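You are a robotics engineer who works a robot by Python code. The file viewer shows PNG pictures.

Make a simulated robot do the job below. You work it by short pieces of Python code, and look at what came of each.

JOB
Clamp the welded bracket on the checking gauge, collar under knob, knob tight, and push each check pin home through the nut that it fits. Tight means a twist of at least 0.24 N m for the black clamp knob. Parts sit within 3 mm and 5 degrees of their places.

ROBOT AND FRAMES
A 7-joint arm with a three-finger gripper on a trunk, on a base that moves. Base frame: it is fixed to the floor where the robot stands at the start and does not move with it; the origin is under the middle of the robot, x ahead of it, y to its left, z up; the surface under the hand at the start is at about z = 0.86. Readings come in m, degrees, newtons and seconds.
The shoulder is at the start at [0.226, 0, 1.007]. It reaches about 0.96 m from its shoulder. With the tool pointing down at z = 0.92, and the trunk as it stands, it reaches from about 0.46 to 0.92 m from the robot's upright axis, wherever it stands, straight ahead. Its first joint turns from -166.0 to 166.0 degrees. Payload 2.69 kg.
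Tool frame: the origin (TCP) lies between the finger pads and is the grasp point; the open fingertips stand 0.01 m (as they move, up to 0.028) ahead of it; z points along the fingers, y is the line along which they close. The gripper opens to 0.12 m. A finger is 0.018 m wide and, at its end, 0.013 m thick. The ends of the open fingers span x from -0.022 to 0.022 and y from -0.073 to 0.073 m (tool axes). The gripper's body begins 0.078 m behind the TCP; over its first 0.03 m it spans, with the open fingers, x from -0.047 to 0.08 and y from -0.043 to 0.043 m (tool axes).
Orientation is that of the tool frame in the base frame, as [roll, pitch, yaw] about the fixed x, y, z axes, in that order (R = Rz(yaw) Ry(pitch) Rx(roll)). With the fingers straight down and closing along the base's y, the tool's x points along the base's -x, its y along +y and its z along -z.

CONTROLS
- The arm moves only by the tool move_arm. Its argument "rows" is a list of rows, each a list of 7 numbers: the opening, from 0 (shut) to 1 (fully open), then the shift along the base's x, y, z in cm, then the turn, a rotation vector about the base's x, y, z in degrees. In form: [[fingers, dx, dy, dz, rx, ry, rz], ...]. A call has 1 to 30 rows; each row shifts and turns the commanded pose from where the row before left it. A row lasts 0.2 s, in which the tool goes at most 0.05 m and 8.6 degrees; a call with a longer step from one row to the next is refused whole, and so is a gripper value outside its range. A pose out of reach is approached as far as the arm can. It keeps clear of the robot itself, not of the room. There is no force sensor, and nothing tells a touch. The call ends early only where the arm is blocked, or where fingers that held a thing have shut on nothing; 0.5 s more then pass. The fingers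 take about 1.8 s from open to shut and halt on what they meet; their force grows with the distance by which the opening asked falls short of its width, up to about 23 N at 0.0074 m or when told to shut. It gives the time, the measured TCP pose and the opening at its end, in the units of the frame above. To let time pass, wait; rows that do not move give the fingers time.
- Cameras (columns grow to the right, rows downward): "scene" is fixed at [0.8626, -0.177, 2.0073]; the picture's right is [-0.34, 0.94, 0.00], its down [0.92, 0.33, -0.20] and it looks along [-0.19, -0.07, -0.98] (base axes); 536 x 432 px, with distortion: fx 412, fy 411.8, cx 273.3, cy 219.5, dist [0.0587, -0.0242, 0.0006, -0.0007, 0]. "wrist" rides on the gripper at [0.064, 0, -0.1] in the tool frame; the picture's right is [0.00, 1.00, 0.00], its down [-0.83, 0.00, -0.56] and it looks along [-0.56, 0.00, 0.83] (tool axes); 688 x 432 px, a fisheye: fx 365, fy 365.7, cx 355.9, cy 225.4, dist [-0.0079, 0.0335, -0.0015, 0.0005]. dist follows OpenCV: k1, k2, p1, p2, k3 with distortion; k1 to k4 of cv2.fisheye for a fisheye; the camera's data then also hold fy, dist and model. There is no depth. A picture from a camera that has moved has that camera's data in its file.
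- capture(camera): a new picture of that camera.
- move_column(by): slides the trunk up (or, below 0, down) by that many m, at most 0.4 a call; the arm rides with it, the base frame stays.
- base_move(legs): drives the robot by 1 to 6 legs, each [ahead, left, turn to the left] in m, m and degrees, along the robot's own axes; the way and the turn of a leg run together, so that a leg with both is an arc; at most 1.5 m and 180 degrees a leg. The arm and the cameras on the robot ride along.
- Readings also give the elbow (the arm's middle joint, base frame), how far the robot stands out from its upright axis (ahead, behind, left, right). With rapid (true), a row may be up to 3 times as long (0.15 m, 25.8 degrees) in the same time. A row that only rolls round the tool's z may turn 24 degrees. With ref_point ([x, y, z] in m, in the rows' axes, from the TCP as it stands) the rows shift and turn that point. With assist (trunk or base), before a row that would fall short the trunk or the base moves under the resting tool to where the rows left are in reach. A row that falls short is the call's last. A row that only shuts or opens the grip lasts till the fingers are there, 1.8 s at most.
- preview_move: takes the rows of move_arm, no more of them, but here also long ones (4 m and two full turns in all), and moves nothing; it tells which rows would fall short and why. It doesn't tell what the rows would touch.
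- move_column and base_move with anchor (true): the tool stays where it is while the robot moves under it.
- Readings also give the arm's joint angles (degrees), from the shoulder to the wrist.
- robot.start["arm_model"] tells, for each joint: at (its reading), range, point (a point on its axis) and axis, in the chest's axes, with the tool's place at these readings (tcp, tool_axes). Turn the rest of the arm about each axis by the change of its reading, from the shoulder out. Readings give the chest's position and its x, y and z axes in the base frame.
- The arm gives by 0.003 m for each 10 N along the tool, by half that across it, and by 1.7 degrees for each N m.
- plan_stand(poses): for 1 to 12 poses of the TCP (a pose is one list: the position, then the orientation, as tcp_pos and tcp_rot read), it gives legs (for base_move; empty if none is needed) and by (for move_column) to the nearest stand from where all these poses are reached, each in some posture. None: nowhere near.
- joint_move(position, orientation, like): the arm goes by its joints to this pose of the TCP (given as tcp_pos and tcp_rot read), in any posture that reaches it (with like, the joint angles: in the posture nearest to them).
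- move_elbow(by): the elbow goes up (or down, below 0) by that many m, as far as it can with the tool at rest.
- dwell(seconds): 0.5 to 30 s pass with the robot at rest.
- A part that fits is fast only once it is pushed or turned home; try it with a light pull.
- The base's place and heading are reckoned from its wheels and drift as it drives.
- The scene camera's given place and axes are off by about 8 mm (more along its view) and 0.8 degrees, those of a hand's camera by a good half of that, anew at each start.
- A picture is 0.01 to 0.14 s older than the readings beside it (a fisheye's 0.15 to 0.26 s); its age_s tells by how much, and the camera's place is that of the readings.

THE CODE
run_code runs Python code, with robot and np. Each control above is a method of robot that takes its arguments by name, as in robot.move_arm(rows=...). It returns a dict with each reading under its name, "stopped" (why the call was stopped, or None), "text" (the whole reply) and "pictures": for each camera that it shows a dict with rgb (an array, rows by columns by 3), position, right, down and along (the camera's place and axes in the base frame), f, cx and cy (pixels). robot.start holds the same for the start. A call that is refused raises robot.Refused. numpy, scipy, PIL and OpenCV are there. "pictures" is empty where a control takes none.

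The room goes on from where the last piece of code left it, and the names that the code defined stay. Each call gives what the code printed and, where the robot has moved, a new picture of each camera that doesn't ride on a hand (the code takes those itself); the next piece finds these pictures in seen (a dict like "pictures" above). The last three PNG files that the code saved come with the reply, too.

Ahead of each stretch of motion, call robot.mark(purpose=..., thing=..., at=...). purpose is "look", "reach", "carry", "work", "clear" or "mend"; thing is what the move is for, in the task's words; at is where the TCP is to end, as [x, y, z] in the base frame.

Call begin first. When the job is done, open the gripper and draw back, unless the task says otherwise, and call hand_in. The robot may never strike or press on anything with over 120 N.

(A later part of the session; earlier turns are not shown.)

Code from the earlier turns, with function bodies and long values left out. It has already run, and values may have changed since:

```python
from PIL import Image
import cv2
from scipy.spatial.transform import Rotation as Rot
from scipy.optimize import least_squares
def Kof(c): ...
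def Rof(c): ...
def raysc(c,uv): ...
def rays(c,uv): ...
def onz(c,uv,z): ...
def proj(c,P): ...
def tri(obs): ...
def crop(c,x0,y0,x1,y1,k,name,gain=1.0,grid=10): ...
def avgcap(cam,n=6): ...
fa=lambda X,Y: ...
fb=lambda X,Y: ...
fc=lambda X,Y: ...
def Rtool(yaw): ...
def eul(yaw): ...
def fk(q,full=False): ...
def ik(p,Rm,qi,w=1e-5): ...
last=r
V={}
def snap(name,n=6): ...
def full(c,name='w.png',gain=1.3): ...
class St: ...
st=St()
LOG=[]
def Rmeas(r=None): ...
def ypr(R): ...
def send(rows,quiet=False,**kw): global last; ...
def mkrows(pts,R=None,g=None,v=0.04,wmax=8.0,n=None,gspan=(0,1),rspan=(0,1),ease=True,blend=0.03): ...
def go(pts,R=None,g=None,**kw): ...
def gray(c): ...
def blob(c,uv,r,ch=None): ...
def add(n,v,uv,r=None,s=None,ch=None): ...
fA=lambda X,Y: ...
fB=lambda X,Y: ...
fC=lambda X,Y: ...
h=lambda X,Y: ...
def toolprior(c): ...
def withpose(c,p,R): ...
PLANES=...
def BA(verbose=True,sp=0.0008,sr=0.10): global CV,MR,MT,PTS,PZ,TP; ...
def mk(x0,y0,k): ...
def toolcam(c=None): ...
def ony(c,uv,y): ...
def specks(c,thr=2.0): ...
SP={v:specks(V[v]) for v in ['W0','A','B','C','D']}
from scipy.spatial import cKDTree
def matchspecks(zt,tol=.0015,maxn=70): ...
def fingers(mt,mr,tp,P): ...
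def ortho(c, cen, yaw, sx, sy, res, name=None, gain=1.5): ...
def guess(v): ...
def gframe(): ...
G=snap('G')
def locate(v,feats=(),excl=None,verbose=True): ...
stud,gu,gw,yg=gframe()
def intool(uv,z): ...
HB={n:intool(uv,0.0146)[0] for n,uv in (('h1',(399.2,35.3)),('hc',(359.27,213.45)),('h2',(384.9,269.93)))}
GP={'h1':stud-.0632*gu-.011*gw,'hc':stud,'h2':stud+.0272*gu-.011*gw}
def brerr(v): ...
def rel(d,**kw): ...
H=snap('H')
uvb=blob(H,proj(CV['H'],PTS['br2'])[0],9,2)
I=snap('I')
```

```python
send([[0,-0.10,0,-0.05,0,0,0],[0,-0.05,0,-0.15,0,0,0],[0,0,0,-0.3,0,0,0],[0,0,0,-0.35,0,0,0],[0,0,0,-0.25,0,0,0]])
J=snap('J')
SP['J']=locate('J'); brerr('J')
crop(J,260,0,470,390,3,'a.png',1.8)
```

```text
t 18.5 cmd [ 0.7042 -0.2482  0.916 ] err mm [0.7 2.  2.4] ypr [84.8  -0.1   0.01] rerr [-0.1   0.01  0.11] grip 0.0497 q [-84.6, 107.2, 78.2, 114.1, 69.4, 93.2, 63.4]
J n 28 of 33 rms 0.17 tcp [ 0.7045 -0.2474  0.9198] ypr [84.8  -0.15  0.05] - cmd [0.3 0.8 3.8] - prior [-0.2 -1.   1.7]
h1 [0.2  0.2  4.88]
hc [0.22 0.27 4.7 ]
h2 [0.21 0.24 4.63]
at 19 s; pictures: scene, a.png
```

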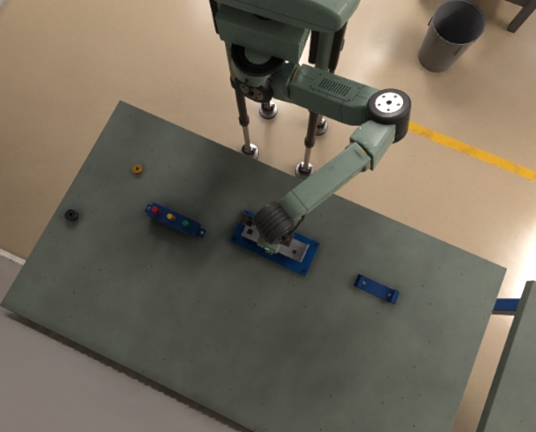

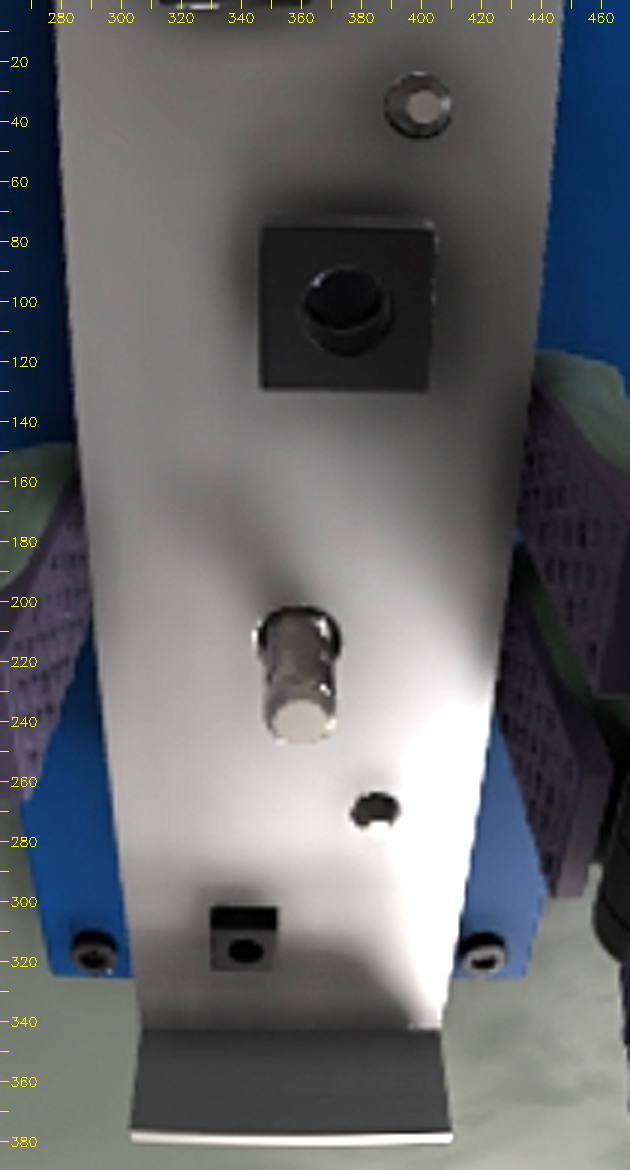

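```python
robot.mark(purpose='work',thing='welded bracket',at=[0.7044,-0.2475,0.918])
rel([0,0,-3],n=2)
K=snap('K')
def bolts(v):
    CV[v]=guess(v); locate(v,verbose=False)
    return [(PTS[n],blob(V[v],proj(CV[v],PTS[n])[0],10,2)) for n in ('br2',)]
SP['K']=locate('K',bolts('K')); brerr('K')
crop(K,260,0,470,390,3,'a.png',1.2)
```

```text
t 19.0 cmd [ 0.7042 -0.2482  0.913 ] err mm [0.7 2.  5.4] ypr [84.8  -0.09  0.11] rerr [-0.09  0.11  0.11] grip 0.0497 q [-84.4, 107.2, 78.3, 113.9, 69.4, 93.3, 63.4]
K n 30 of 33 rms 0.31 tcp [ 0.7041 -0.2474  0.918 ] ypr [84.83 -0.08  0.11] - cmd [-0.1  0.8  5. ] - prior [-0.5 -0.8  0. ]
h1 [-0.18  0.15  3.03]
hc [-0.19  0.23  2.91]
h2 [-0.22  0.2   2.88]
at 19 s; pictures: scene, a.png
```

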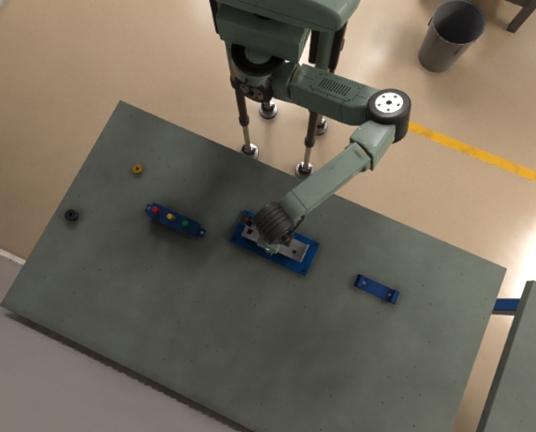

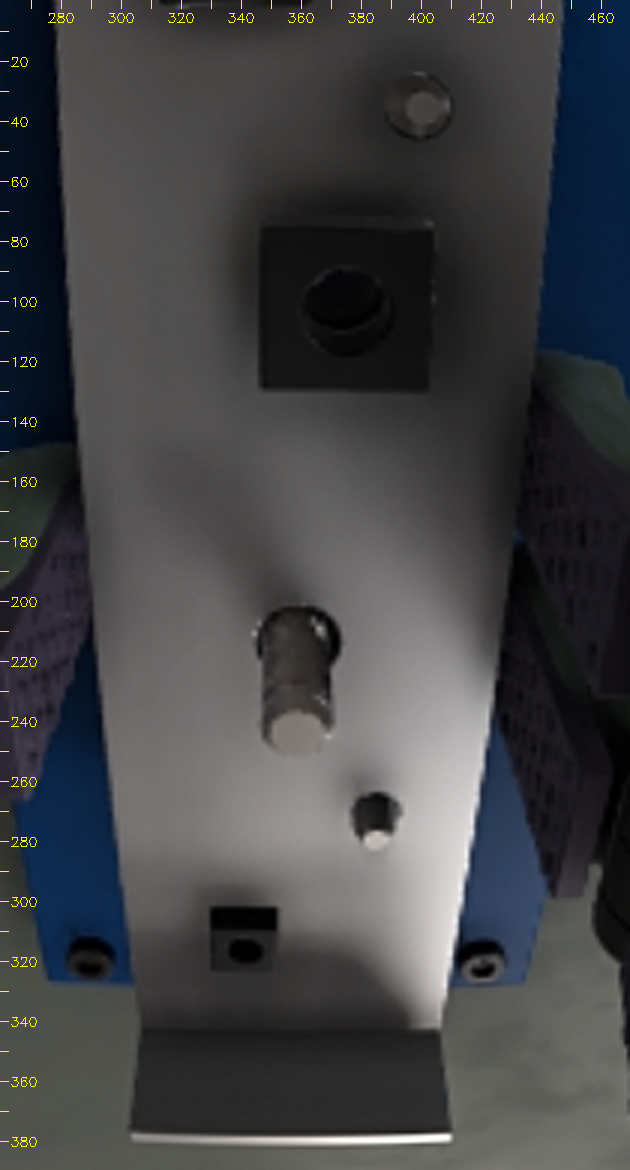

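```python
rel([0,0,-2],n=1)
L=snap('L')
SP['L']=locate('L',bolts('L')); brerr('L')
def shift(a,b,box):
    x0,y0,x1,y1=box; ga=gray(a)[y0:y1,x0:x1].astype(np.float32); gb=gray(b)[y0:y1,x0:x1].astype(np.float32)
    M=np.eye(2,3,dtype=np.float32); cc,M=cv2.findTransformECC(ga,gb,M,cv2.MOTION_TRANSLATION,(3,100,1e-6),None,3); return M[:,2].round(2),round(cc,3)
print('bolt',shift(J,K,(278,305,302,332)),shift(K,L,(278,305,302,332)),'nut',shift(K,L,(320,295,360,330)))
del SP['J'],SP['L'],SP['H']
print(tri([(CV['A'],mk(50,65,6)(241,137)),(CV['S0'],mk(50,150,9)(782,168))]))
print(tri([(CV['A'],mk(50,65,6)(96,957)),(CV['S0'],mk(50,150,9)(185,581))]))
for nm,a,b in (('y',(929,722),(1077,596)),('g',(1187,741),(1214,657))): print(nm,tri([(CV['A'],mk(50,65,6)(*a)),(CV['S0'],mk(50,150,9)(*b))]))
```

```text
t 19.4 cmd [ 0.7042 -0.2482  0.911 ] err mm [0.7 1.9 7.3] ypr [84.8  0.   0. ] rerr [0.   0.   0.11] grip 0.0497 q [-84.4, 107.2, 78.3, 114.0, 69.5, 93.3, 63.4]
L n 33 of 34 rms 0.22 tcp [ 0.704  -0.2474  0.9179] ypr [84.83 -0.05  0.03] - cmd [-0.2  0.8  6.9] - prior [-0.6 -0.7 -0. ]
h1 [-0.24  0.15  2.85]
hc [-0.25  0.23  2.79]
h2 [-0.28  0.2   2.77]
bolt (array([-1.12,  2.29], dtype=float32), 0.961) (array([ 0.04, -0.08], dtype=float32), 0.998) nut (array([ 0.02, -0.03], dtype=float32), 1.0)
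(array([ 0.635 , -0.6905,  0.8684]), [0.218248337915686, 0.09771672414884507])
(array([ 0.82  , -0.8042,  0.8779]), [0.3185747417189068, 0.1863583620081835])
y (array([ 0.7392, -0.5318,  0.9235]), [0.47680103739072666, 0.18891489924325222])
g (array([ 0.743 , -0.4864,  0.9241]), [0.26294291353985216, 0.10018323999104188])
at 19 s; pictures: scene
```

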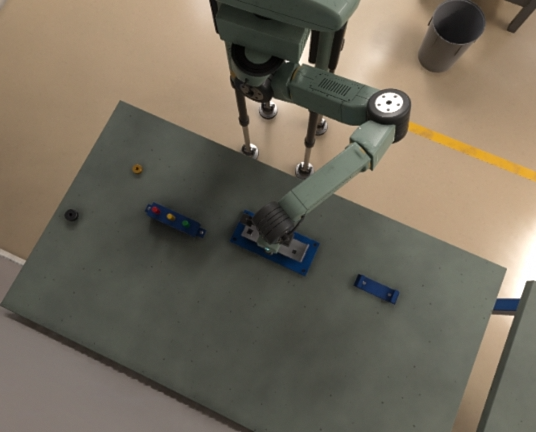

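```python
robot.mark(purpose='clear',thing='welded bracket',at=[0.704,-0.248,0.918])
send([[0,0,0,0.6,0,0,0],[0.54,0,0,0,0,0,0]])
robot.mark(purpose='reach',thing='collar',at=[0.635,-0.6905,0.888])
rows=mkrows([[st.p[0],st.p[1],0.99],[0.635,-0.6905,0.985],[0.635,-0.6905,0.925]],Rtool(84.7),0.5,v=0.045,gspan=(.3,.5),blend=0.04)
print(robot.preview_move(rows=[[float(x) for x in r_] for r_ in rows])['text'])
send(rows)
M_=snap('M'); full(M_,'a.png'); SP['M']=locate('M')
```

```text
t 20.3 cmd [ 0.7042 -0.2482  0.917 ] err mm [-1.6  0.9  2.3] ypr [84.8   0.2  -0.02] rerr [ 0.2  -0.02  0.11] grip 0.0644 q [-84.6, 107.3, 78.2, 114.3, 69.4, 93.2, 63.2]
every row is in reach
t 23.8 cmd [ 0.635  -0.6905  0.925 ] err mm [0.6 4.2 0.3] ypr [84.9   0.01  0.1 ] rerr [0.01 0.1  0.2 ] grip 0.0593 q [-21.8, 108.2, 76.9, 115.7, 67.8, 93.4, -1.5]
M n 13 of 39 rms 0.18 tcp [ 0.6345 -0.6881  0.9251] ypr [84.93  0.1   0.15] - cmd [-0.5  2.4  0.1] - prior [-0.7 -1.3  0.7]
at 24 s; pictures: scene, a.png
```

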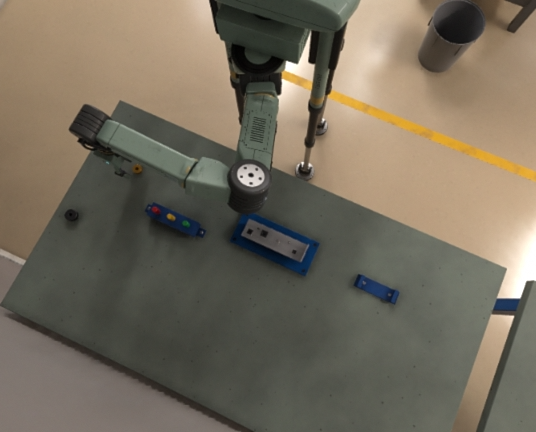

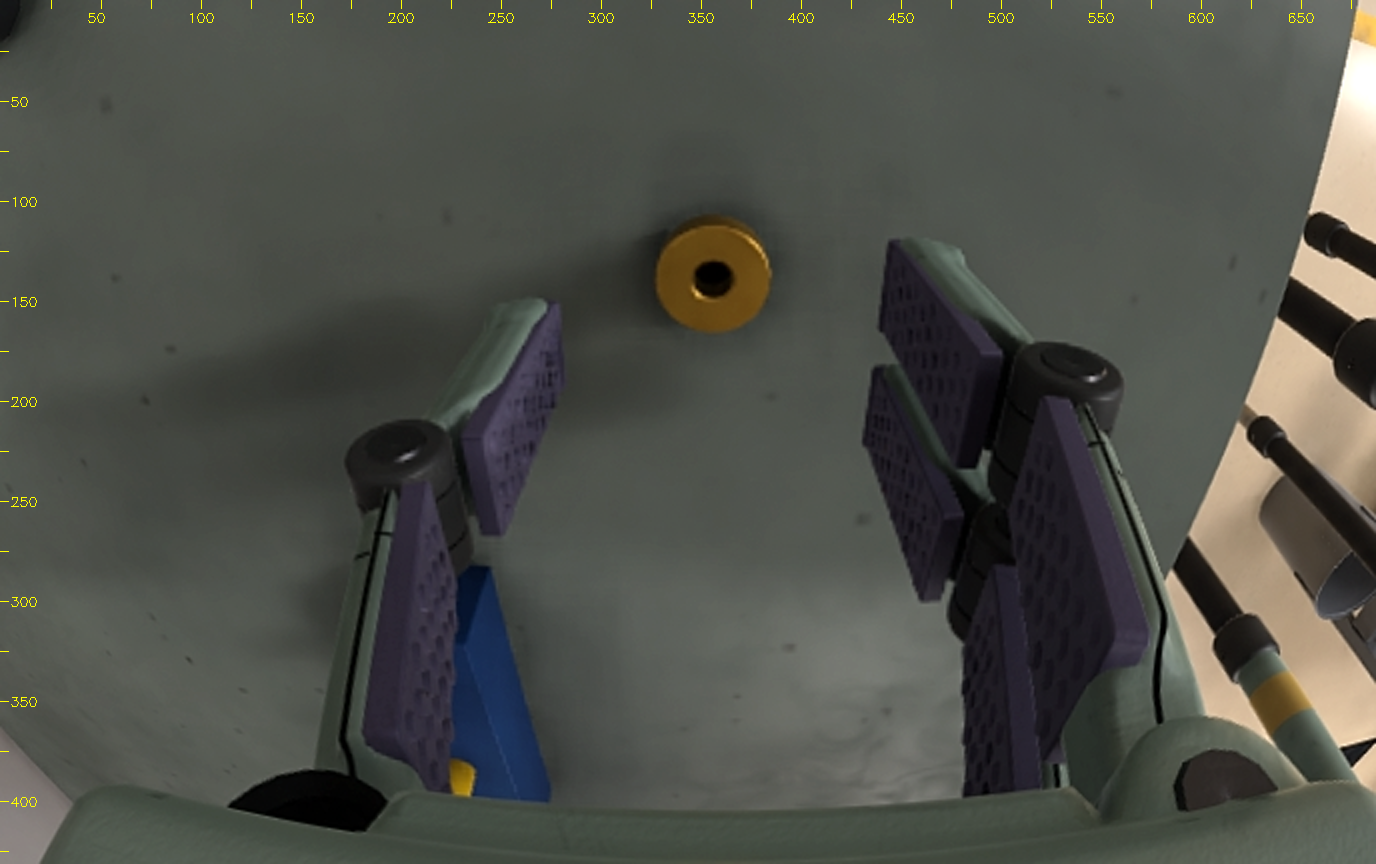

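```python
fm=crop(M_,315,95,395,175,12,'a.png',1.6)
matchspecks(PZ['table']); add('col','A',mk(50,65,6)(241,141)); add('col','M',(356,138.6)); add('col','S0',mk(50,150,9)(782,168),None,.3); BA(True); print(PTS['col'])
Image.fromarray(np.hstack([ortho(CV[v],PTS['col'],84.8,(-22,22),(-22,22),.0625) for v in 'AM'])).save('b.png')
p,R=TP['M']; print(R.inv().apply(PTS['col']-p)*1000)
```

```text
84 {'W0': 33, 'A': 41, 'B': 41, 'C': 30, 'D': 18, 'E': 10, 'G': 30, 'I': 30, 'K': 29, 'M': 16}
chi2 145.20350844794686 dof 481 mount mm [ 60.1346  -2.2542 -99.1875] +- [0.4899 0.1843 1.1452] rot [-0.0996  0.0293 -0.5453] +- [0.0415 0.0456 0.0847] base [ 0.0011  0.0002 -0.    ]
{'gauge': np.float64(0.9006), 'br': np.float64(0.8815), 'bolt': np.float64(0.872), 'table': np.float64(0.8587)} [0.0012 0.0012 0.0013 0.0012]
A 53 rms 0.15 d [ 0.9  2.1 -0.5] [ 0.02 -0.1   0.08] ('tcp-', array([-0.3, -2.5,  0.1]), 'cam-', array([-1.5, -1.8,  0.9]))
B 51 rms 0.15 d [ 0.7 -0.8 -1. ] [ 0.01  0.15 -0.3 ] ('tcp-', array([-0.9, -0.3,  1.1]), 'cam-', array([-0.4,  2. ,  0.9]))
C 41 rms 0.14 d [-0.2 -0.7 -0. ] [ 0.06 -0.06 -0.03] ('tcp-', array([0.3, 1. , 0.8]), 'cam-', array([ 0.1,  0.5, -0.8]))
D 25 rms 0.11 d [-0.9 -0.8  0.2] [-0.02  0.    0.01] ('tcp-', array([1.1, 0.8, 0.5]), 'cam-', array([ 0.7,  0.8, -0.9]))
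E 13 rms 0.11 d [1.  1.1 0.2] [-0.02 -0.04  0.  ] ('tcp-', array([-1.6, -2.4, -0.4]), 'cam-', array([-0.4,  0.2,  0.1]))
G 30 rms 0.09 d [-1.1 -0.2 -0.9] [-0.04  0.04  0.11] ('tcp-', array([1.7, 0.4, 1.3]), 'cam-', array([0.5, 0.1, 0.6]))
I 30 rms 0.12 d [0.3 0.3 0.6] [-0.04  0.    0.08] ('tcp-', array([-0.7, -0. , -0.5]), 'cam-', array([ 0.1, -0.6, -0.8]))
K 29 rms 0.14 d [-0.5 -0.5 -0.2] [-0.01 -0.02  0.06] ('tcp-', array([0.8, 1. , 0.6]), 'cam-', array([ 0.2,  0.1, -0.2]))
M 17 rms 0.07 d [-0.2 -0.4  0.4] [ 0.07 -0.01  0.  ] ('tcp-', array([0.7, 0.8, 0.5]), 'cam-', array([-0.3, -0.1, -1.3]))
S0 11 rms 0.11 d [-1.5 -5.8 -8.9] [-0.53 -0.1  -0.27] 
W0 45 rms 0.17 d [0.  0.  1.3] [ 0.   -0.01 -0.  ] 
[ 0.6357 -0.69    0.8684]
[ 2.9155 -1.1934 56.3628]
at 24 s; pictures: a.png, b.png
```

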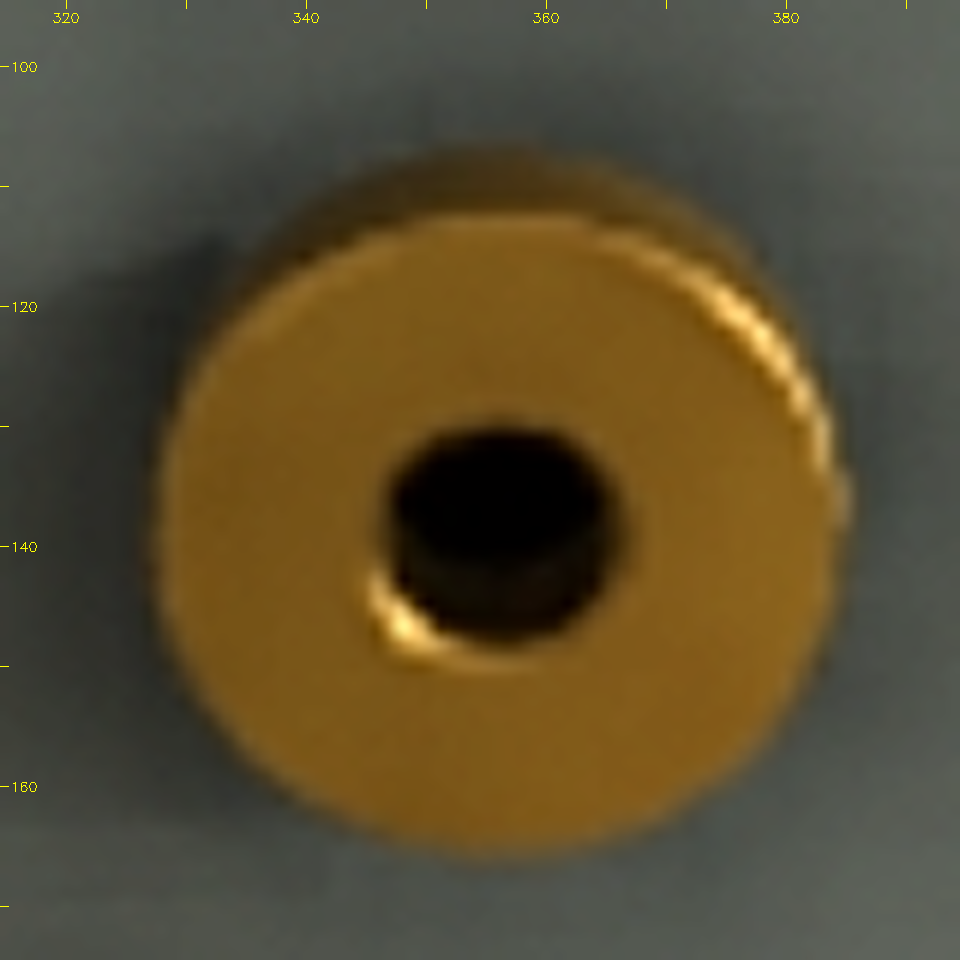

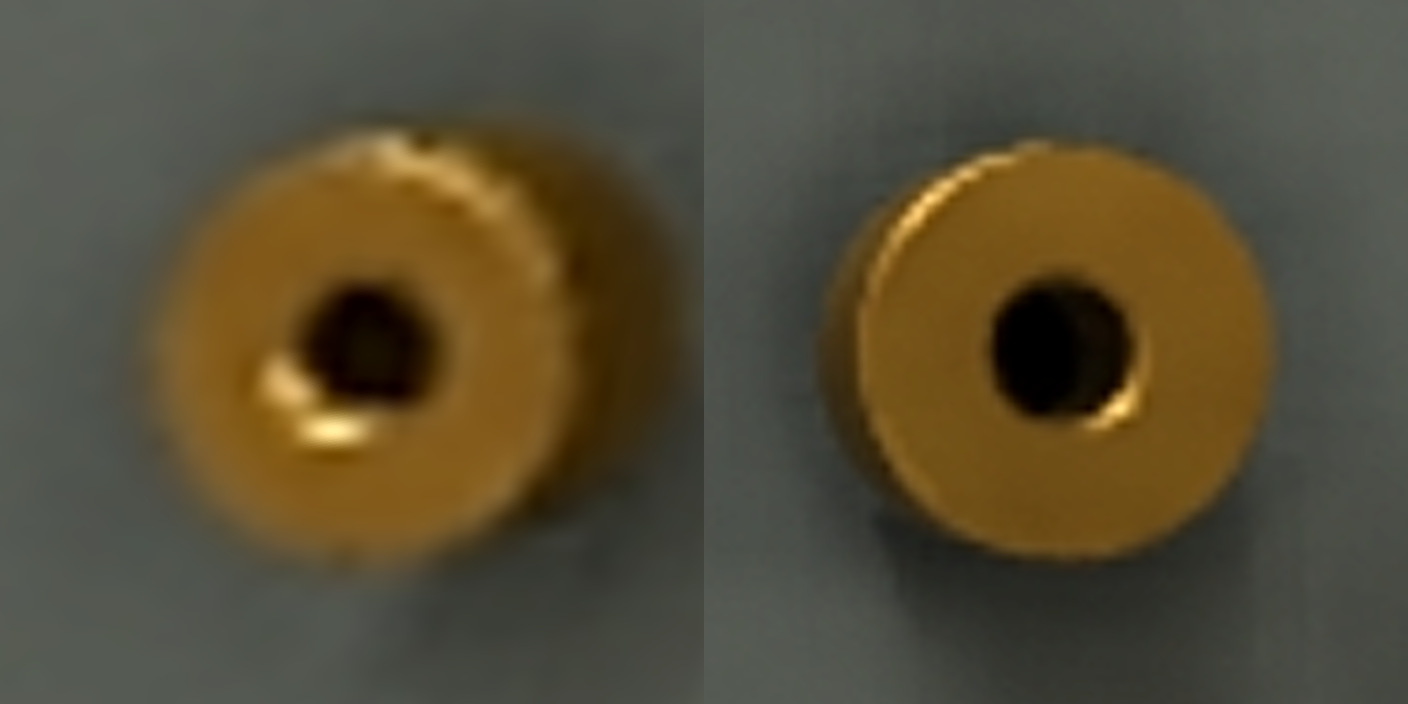

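```python
p,R=TP['M']; d=np.r_[PTS['col'][:2],PZ['table']+.0302]-p; print(d)
go([st.p+[d[0],d[1],d[2]*.5],st.p+d],None,0.36,v=0.02)
N=snap('N'); locate('N'); p,R=TP['N']; print(R.inv().apply(PTS['col']-p)*1000); crop(N,230,90,490,290,5,'a.png',1.6)
```

```text
[ 0.0008 -0.0029 -0.0359]
t 24.7 cmd [ 0.6358 -0.6934  0.8891] err mm [-0.9  1.4  1.1] ypr [85.    0.01  0.1 ] rerr [0.01 0.1  0.3 ] grip 0.0437 q [-21.1, 106.1, 80.9, 117.3, 71.4, 90.6, -2.5]
N n 18 of 24 rms 0.28 tcp [ 0.6364 -0.6909  0.89  ] ypr [85.01  0.16  0.13] - cmd [0.6 2.5 0.9] - prior [1.  0.7 0.4]
[-0.7263  0.7151 21.543 ]
at 25 s; pictures: scene, a.png
```

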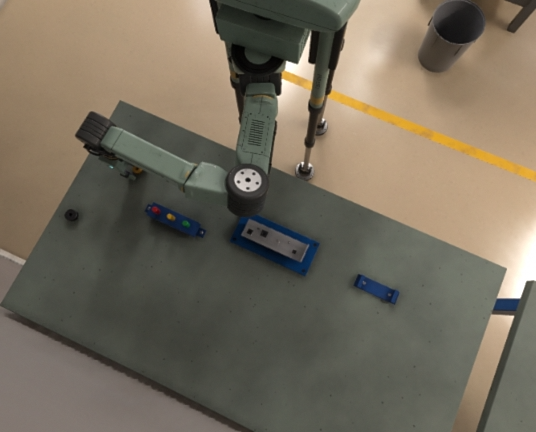

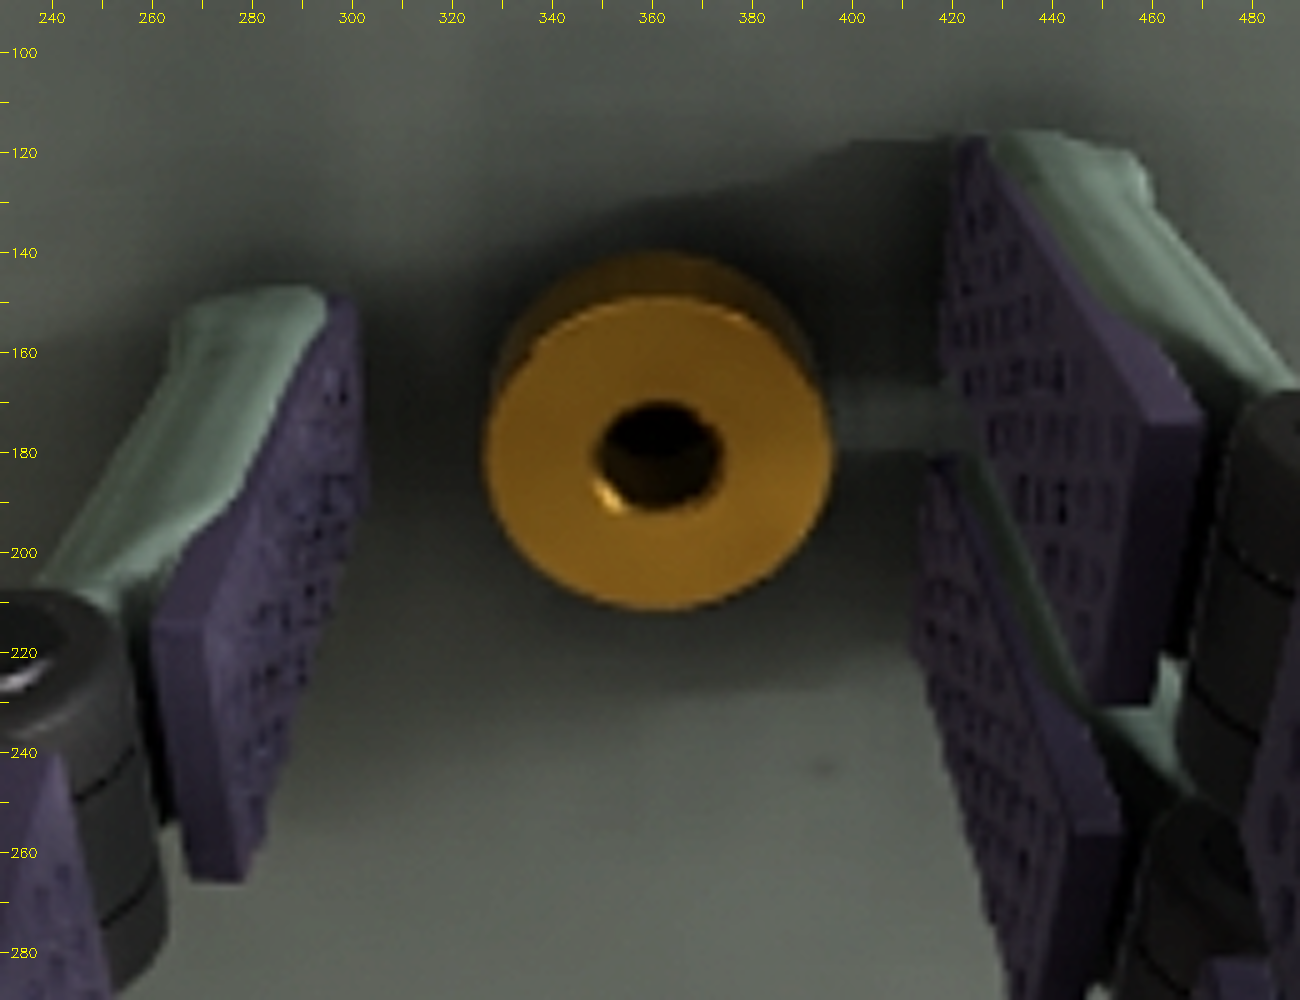

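```python
send([[0.28,0,0,-0.13,0,0,0],[0,0,0,0,0,0,0]])
O=snap('O'); locate('O'); zc=TP['O'][0][2]-PTS['col'][2]; print('collar top in tool',zc)
assert 0.02<last['grip_width']<0.028
stud,gu,gw,yg=gframe()
robot.mark(purpose='carry',thing='collar',at=[float(stud[0]),float(stud[1]),0.934])
go([[st.p[0],st.p[1],0.975],[stud[0],stud[1]-.001,0.985],[stud[0],stud[1]-.001,0.959]],Rtool(84.7),v=0.045,blend=0.04)
P_=snap('P'); SP['P']=locate('P'); full(P_,'b.png'); crop(P_,280,90,440,290,6,'a.png',1.6)
```

```text
t 25.6 cmd [ 0.6358 -0.6934  0.8878] err mm [-0.6  1.9  1. ] ypr [85.    0.01  0.1 ] rerr [0.01 0.1  0.3 ] grip 0.0255 q [-21.1, 106.1, 81.0, 117.4, 71.6, 90.4, -2.5]
O n 17 of 23 rms 0.26 tcp [ 0.6358 -0.6911  0.8886] ypr [85.01  0.06  0.05] - cmd [-0.   2.3  0.9] - prior [0.5 0.9 0.1]
collar top in tool 0.02021916506934429
t 29.0 cmd [ 0.7051 -0.2378  0.959 ] err mm [ 0.1 -1.3 -0.1] ypr [85.    0.01  0.1 ] rerr [0.01 0.1  0.3 ] grip 0.0255 q [-83.5, 106.2, 72.4, 110.1, 68.5, 100.3, 64.1]
P n 33 of 43 rms 0.22 tcp [ 0.7058 -0.2381  0.9622] ypr [85.02  0.    0.1 ] - cmd [ 0.7 -0.2  3.2] - prior [-0.1  0.9  3.2]
at 29 s; pictures: scene, b.png, a.png
```

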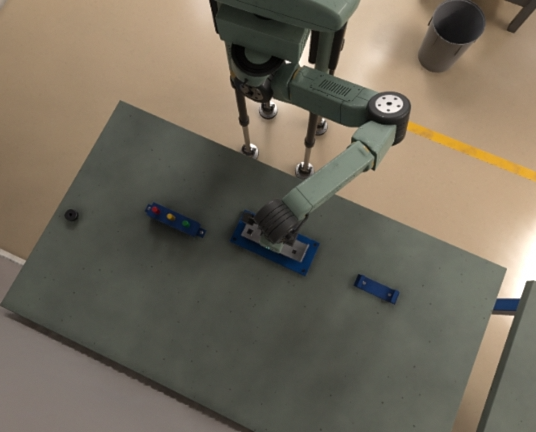

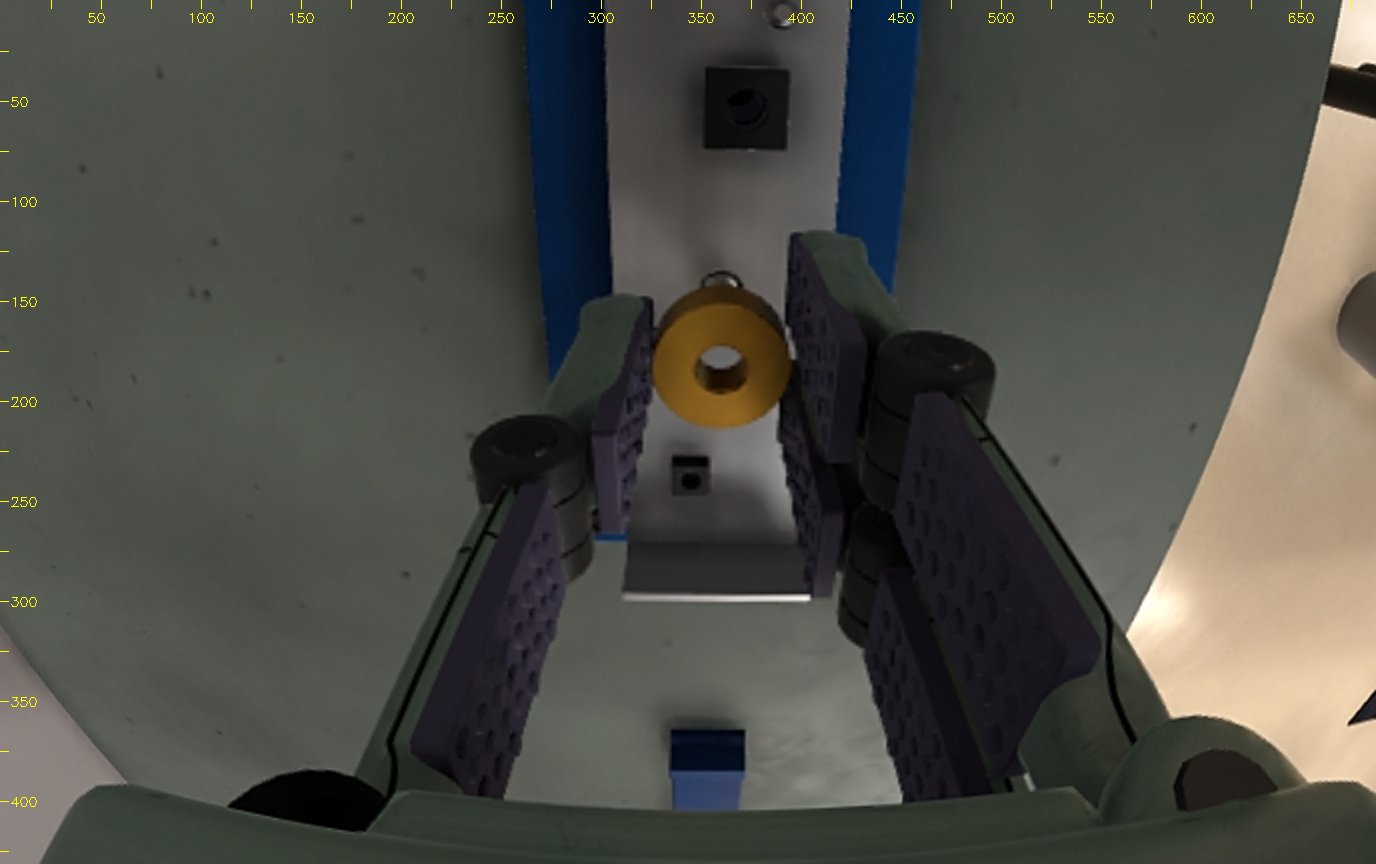

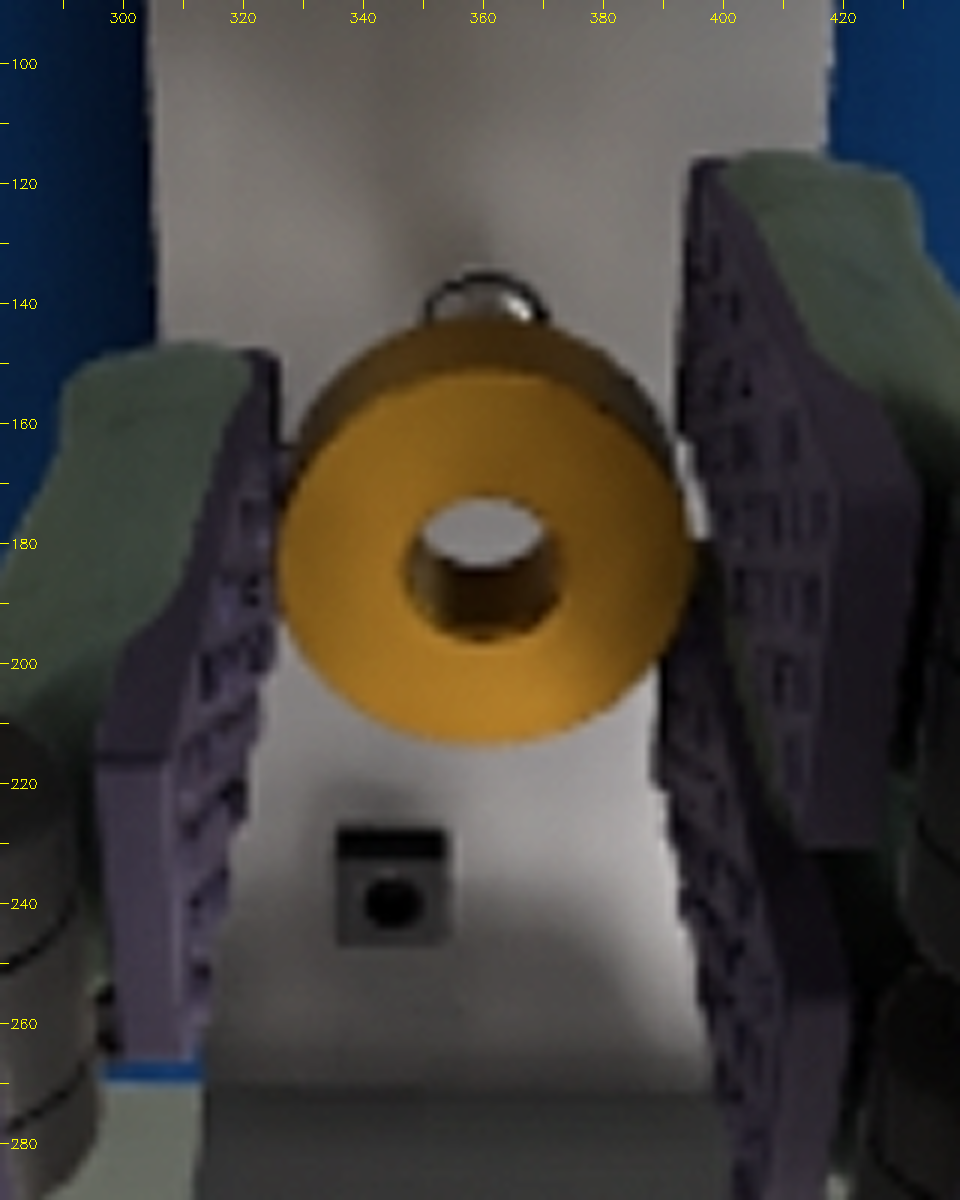

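```python
P2=snap('P2'); print(shift(P_,P2,(340,20,410,90))); locate('P2')
fp=mk(280,90,6)
def circfit(P):
    A_=np.c_[2*P[:,:2],np.ones(len(P))]; s=np.linalg.lstsq(A_,(P[:,:2]**2).sum(1),rcond=None)[0]; return s[:2],np.sqrt(s[2]+s[:2]@s[:2])
Pc=intool([fp(486,369),fp(486,745),fp(277,558),fp(696,558)],zc); print(Pc*1000); cc,rr=circfit(Pc); print(cc,rr)
colT=np.r_[cc,zc+.01]
p,R=TP['P2']; print('collar bottom - stud',(p+R.apply(colT)-stud)*1000)
def overlay(v,circs,box,k,name,gain=1.6,cam=None):
    x0,y0,x1,y1=box; crop(V[v],x0,y0,x1,y1,k,name,gain); im=np.array(Image.open(name))
    for cen,r_,col in circs:
        t=np.linspace(0,2*np.pi,37)[:-1]; uv=proj(cam or CV[v],np.array(cen)+r_*np.c_[np.cos(t),np.sin(t),0*t])
        for u_,v_ in uv: cv2.circle(im,(int(round((u_-x0+.5)*k-.5)),int(round((v_-y0+.5)*k-.5))),1,col,-1)
    Image.fromarray(im).save(name)
Z=np.array([0,0,1.])
overlay('P2',[(stud+.003*Z,.005,(255,0,0)),(PTS['gl']+.0105*Z,.0043,(255,0,0)),(PTS['gs']+.0072*Z,.0026,(255,0,0)),(p+R.apply(colT)+.01*Z,.013,(0,255,0)),(stud-.0632*gu-.011*gw+.003*Z,.0032,(255,0,0))],(310,0,420,260),5,'a.png',1.8)
```

```text
(array([-0., -0.], dtype=float32), 1.0)
P2 n 42 of 44 rms 0.22 tcp [ 0.7059 -0.2381  0.9622] ypr [85.01  0.02  0.1 ] - cmd [ 0.7 -0.2  3.2] - prior [-0.1  0.9  3.2]
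[[ 11.5486   0.243   20.2192]
 [-14.3738   0.7512  20.2192]
 [ -1.0339 -12.3107  20.2192]
 [ -0.6841  13.3719  20.2192]]
[-0.0014  0.0005] 0.012909220217522567
collar bottom - stud [ 0.2758  0.2229 31.3919]
at 29 s; pictures: a.png
```

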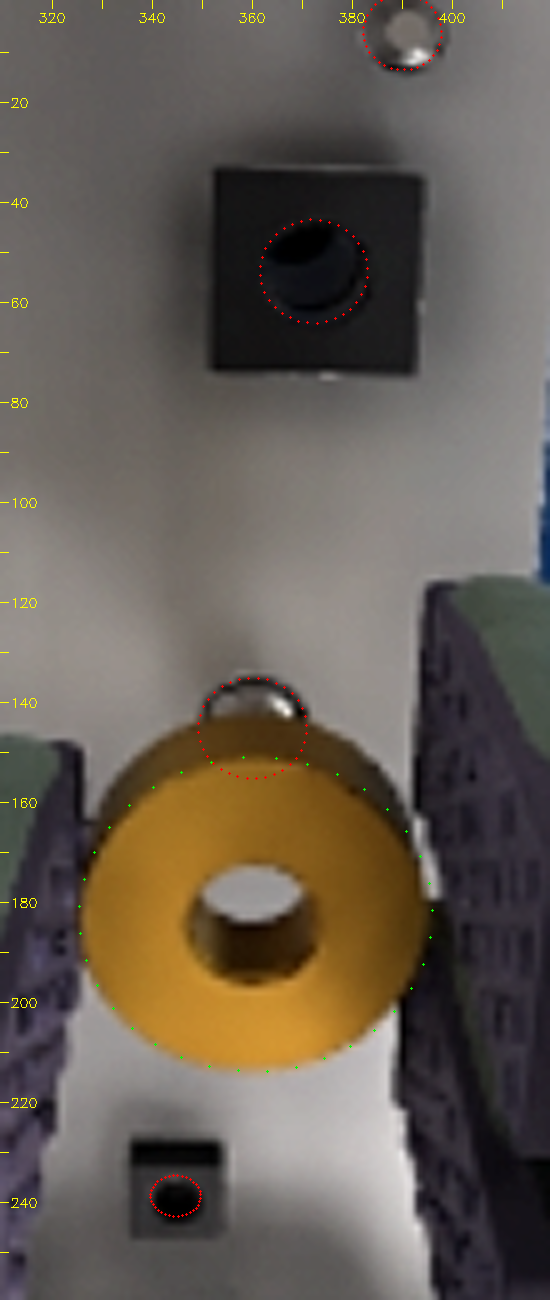

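```python
rel([-0.3,-0.2,-27.5],v=0.006)
Q=snap('Q'); locate('Q'); p,R=TP['Q']; print('collar bottom - stud',(p+R.apply(colT)-stud)*1000); print(shift(P2,Q,(335,195,385,218)))
crop(Q,280,60,440,320,5,'a.png',1.6); print(last['text'])
```

```text
t 30.4 cmd [ 0.7048 -0.238   0.9315] err mm [0.3 0.5 3.7] ypr [85.    0.09 -0.11] rerr [ 0.09 -0.11  0.3 ] grip 0.0255 q [-84.0, 104.4, 74.5, 112.2, 70.8, 98.3, 63.5]
Q n 34 of 41 rms 0.18 tcp [ 0.7053 -0.2381  0.9348] ypr [85.03  0.05  0.01] - cmd [ 0.5 -0.1  3.3] - prior [-0.2 -0.7  0.4]
collar bottom - stud [-0.2209  0.2187  4.0556]
(array([0.54, 0.38], dtype=float32), 0.315)
time: 30.4
tcp_pos: [0.7051, -0.2375, 0.9352]
tcp_rot: [-179.9, 0.1, -95.0]
grip_width: 0.0255
joint angles: [-84.0, 104.4, 74.5, 112.2, 70.8, 98.3, 63.5]
elbow: [0.3861, -0.0821, 1.1023]
joints allow a turn about the tool's z of: [110.0, -60.0]
trunk travel left (down, up): [-0.584, 0.029]
robot x, y, heading: [0.0868, -0.4221, -0.0]
stands out: [0.665, 0.306, 0.413, 0.306]
chest position: [0.2163, -0.4215, 1.0069]
chest axes: [[1.0, 0.0011, 0.0001], [-0.0011, 1.0, 0.0001], [-0.0001, -0.0001, 1.0]]
at 30 s; pictures: scene, a.png
```

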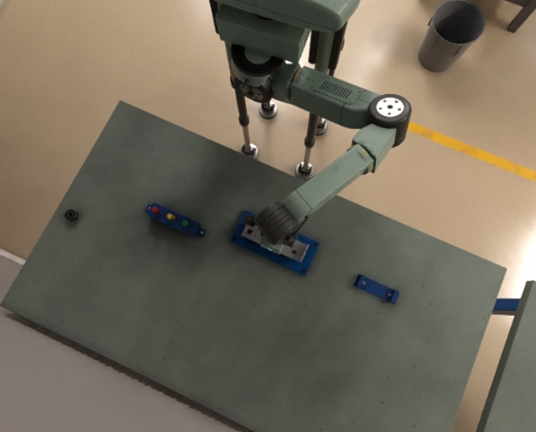

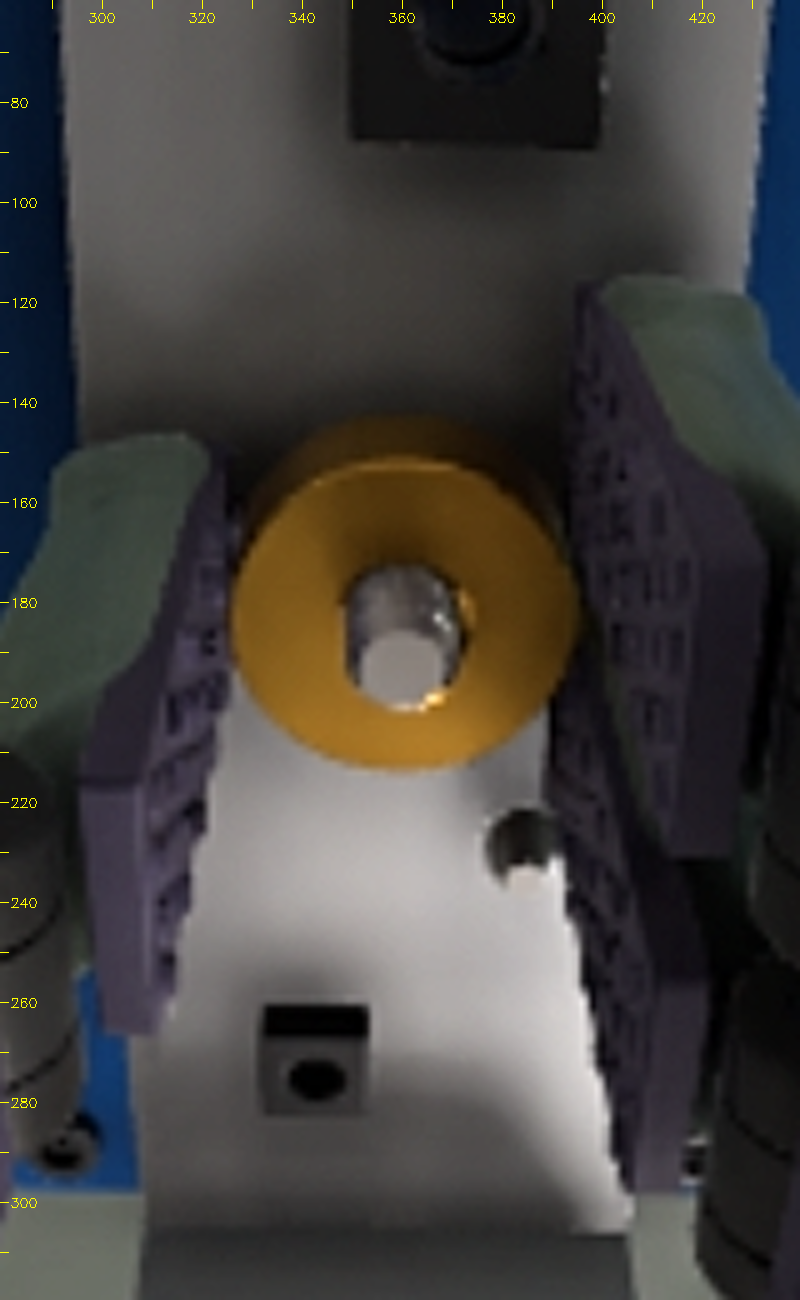

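```python
def prev(rows): return robot.preview_move(rows=[[float(x) for x in r_] for r_ in rows])
print(prev([[0,0,0,0,0,0,20]]*13)['text'])
print(prev([[0,0,0,0,0,0,-20]]*7)['text'])
r_=prev([[0,0,0,0,0,0,20]]*11+[[0,0,0,0,0,0,-20]]*16);print(r_)
rows=mkrows([[st.p[0],st.p[1],1.0],[0.820,-0.804,0.99],[0.820,-0.804,0.935]],Rtool(84.7),0.5,v=0.045,gspan=(.3,.5),blend=0.04)
print(prev(rows)['text'])
for y in (130,170,210,250):
    rows=mkrows([[st.p[0],st.p[1],1.0],[0.820,-0.804,0.99],[0.820,-0.804,0.935]],Rtool(y),0.5,v=0.045,gspan=(.3,.5),blend=0.04)
    print(y,len(rows),prev(rows)['text'])
for p_,R_,l in LOG: print(l['joint angles'],[x for x in l['text'].split('\n') if 'allow' in x])
```

```text
would fall short: row 13 (row 13: the arm would meet the robot's body; short by 0.001 m and 20.0 degrees; another posture of the arm reaches the last pose; with assist the robot looks for a place from which the rows are in reach)
would fall short: row 6, 7 (row 6: joint 6, 7 at its end (1 is at the shoulder); short by 0.001 m and 7.0 degrees; another posture of the arm reaches the last pose; with assist the robot looks for a place from which the rows are in reach)
{'stopped': None, 'text': 'every row is in reach', 'every row is in reach': '', 'pictures': {}}
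every row is in reach
130 18 every row is in reach
170 18 every row is in reach
210 18 every row is in reach
250 23 every row is in reach
[-80.6, 112.0, 62.3, 111.3, 58.4, 105.3, 109.4] ["joints allow a turn about the tool's z of: [60.0, -10.0]"]
[-85.7, 112.7, 72.1, 105.5, 62.8, 99.8, 69.7] ["joints allow a turn about the tool's z of: [100.0, 0.0]"]
[-83.7, 106.1, 81.4, 69.9, 77.5, 103.4, 106.9] ["joints allow a turn about the tool's z of: [60.0, -140.0]"]
[-82.2, 100.7, 85.8, 65.7, 81.9, 98.4, 110.8] ["joints allow a turn about the tool's z of: [60.0, -280.0]"]
[-82.2, 100.7, 85.7, 65.8, 81.9, 98.3, 110.8] ["joints allow a turn about the tool's z of: [60.0, -280.0]"]
[-84.7, 109.3, 75.2, 112.1, 66.3, 95.7, 64.2] ["joints allow a turn about the tool's z of: [110.0, -20.0]"]
[-84.3, 109.0, 75.9, 112.0, 67.0, 95.3, 64.2] ["joints allow a turn about the tool's z of: [110.0, -20.0]"]
[-84.2, 107.9, 77.5, 113.2, 68.5, 94.0, 63.7] ["joints allow a turn about the tool's z of: [110.0, -30.0]"]
[-84.6, 107.2, 78.2, 114.1, 69.4, 93.2, 63.4] ["joints allow a turn about the tool's z of: [110.0, -40.0]"]
[-84.4, 107.2, 78.3, 113.9, 69.4, 93.3, 63.4] ["joints allow a turn about the tool's z of: [110.0, -40.0]"]
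[-84.4, 107.2, 78.3, 114.0, 69.5, 93.3, 63.4] ["joints allow a turn about the tool's z of: [110.0, -40.0]"]
[-84.6, 107.3, 78.2, 114.3, 69.4, 93.2, 63.2] ["joints allow a turn about the tool's z of: [110.0, -40.0]"]
[-21.8, 108.2, 76.9, 115.7, 67.8, 93.4, -1.5] ["joints allow a turn about the tool's z of: [180.0, -170.0]"]
[-21.1, 106.1, 80.9, 117.3, 71.4, 90.6, -2.5] ["joints allow a turn about the tool's z of: [170.0, -170.0]"]
[-21.1, 106.1, 81.0, 117.4, 71.6, 90.4, -2.5] ["joints allow a turn about the tool's z of: [170.0, -170.0]"]
[-83.5, 106.2, 72.4, 110.1, 68.5, 100.3, 64.1] ["joints allow a turn about the tool's z of: [110.0, -50.0]"]
[-84.0, 104.4, 74.5, 112.2, 70.8, 98.3, 63.5] ["joints allow a turn about the tool's z of: [110.0, -60.0]"]
at 30 s; pictures: scene
```

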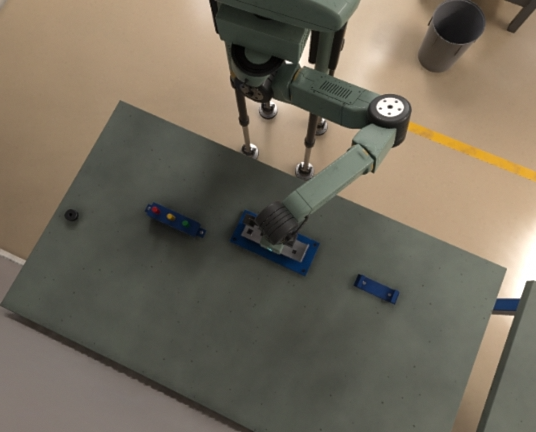

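```python
send([[0,0,0,-0.22,0,0,0]])
robot.mark(purpose='clear',thing='collar',at=[0.705,-0.238,0.934])
send([[0.34,0,0,0,0,0,0]])
Q2=snap('Q2'); locate('Q2'); crop(Q2,280,60,440,320,5,'b.png',1.6)
robot.mark(purpose='reach',thing='black clamp knob',at=[0.820,-0.804,0.892])
go([[st.p[0],st.p[1],0.995],[0.820,-0.804,0.99],[0.820,-0.804,0.935]],Rtool(190),0.5,v=0.045,gspan=(.2,.4),rspan=(.06,.95),blend=0.04)
R_=snap('R'); full(R_,'a.png'); SP['R']=locate('R')
```

```text
t 30.9 cmd [ 0.7048 -0.238   0.9293] err mm [0.3 0.6 5.8] ypr [84.9   0.09 -0.11] rerr [ 0.09 -0.11  0.2 ] grip 0.0255 q [-84.0, 104.3, 74.6, 112.1, 70.9, 98.3, 63.6]
t 31.7 cmd [ 0.7048 -0.238   0.9293] err mm [1.2 1.1 4.4] ypr [84.9   0.06 -0.41] rerr [ 0.06 -0.41  0.2 ] grip 0.0402 q [-84.1, 104.2, 74.6, 112.3, 71.1, 98.1, 63.6]
Q2 n 31 of 36 rms 0.16 tcp [ 0.705  -0.2374  0.9325] ypr [84.97  0.02 -0.34] - cmd [0.1 0.7 3.2] - prior [-0.4 -1.  -0.2]
t 35.7 cmd [ 0.82  -0.804  0.935] err mm [-1.6 -0.3 -2.1] ypr [-169.8     0.02   -0.1 ] rerr [ 0.02 -0.1   0.2 ] grip 0.0603 q [4.8, 110.1, 95.2, 63.0, 69.7, 94.5, -77.8]
R n 7 of 37 rms 0.12 tcp [ 0.8173 -0.8033  0.9346] ypr [-169.74   -0.03   -0.01] - cmd [-2.7  0.7 -0.4] - prior [-0.3  0.1  2.4]
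at 36 s; pictures: scene, b.png, a.png
```

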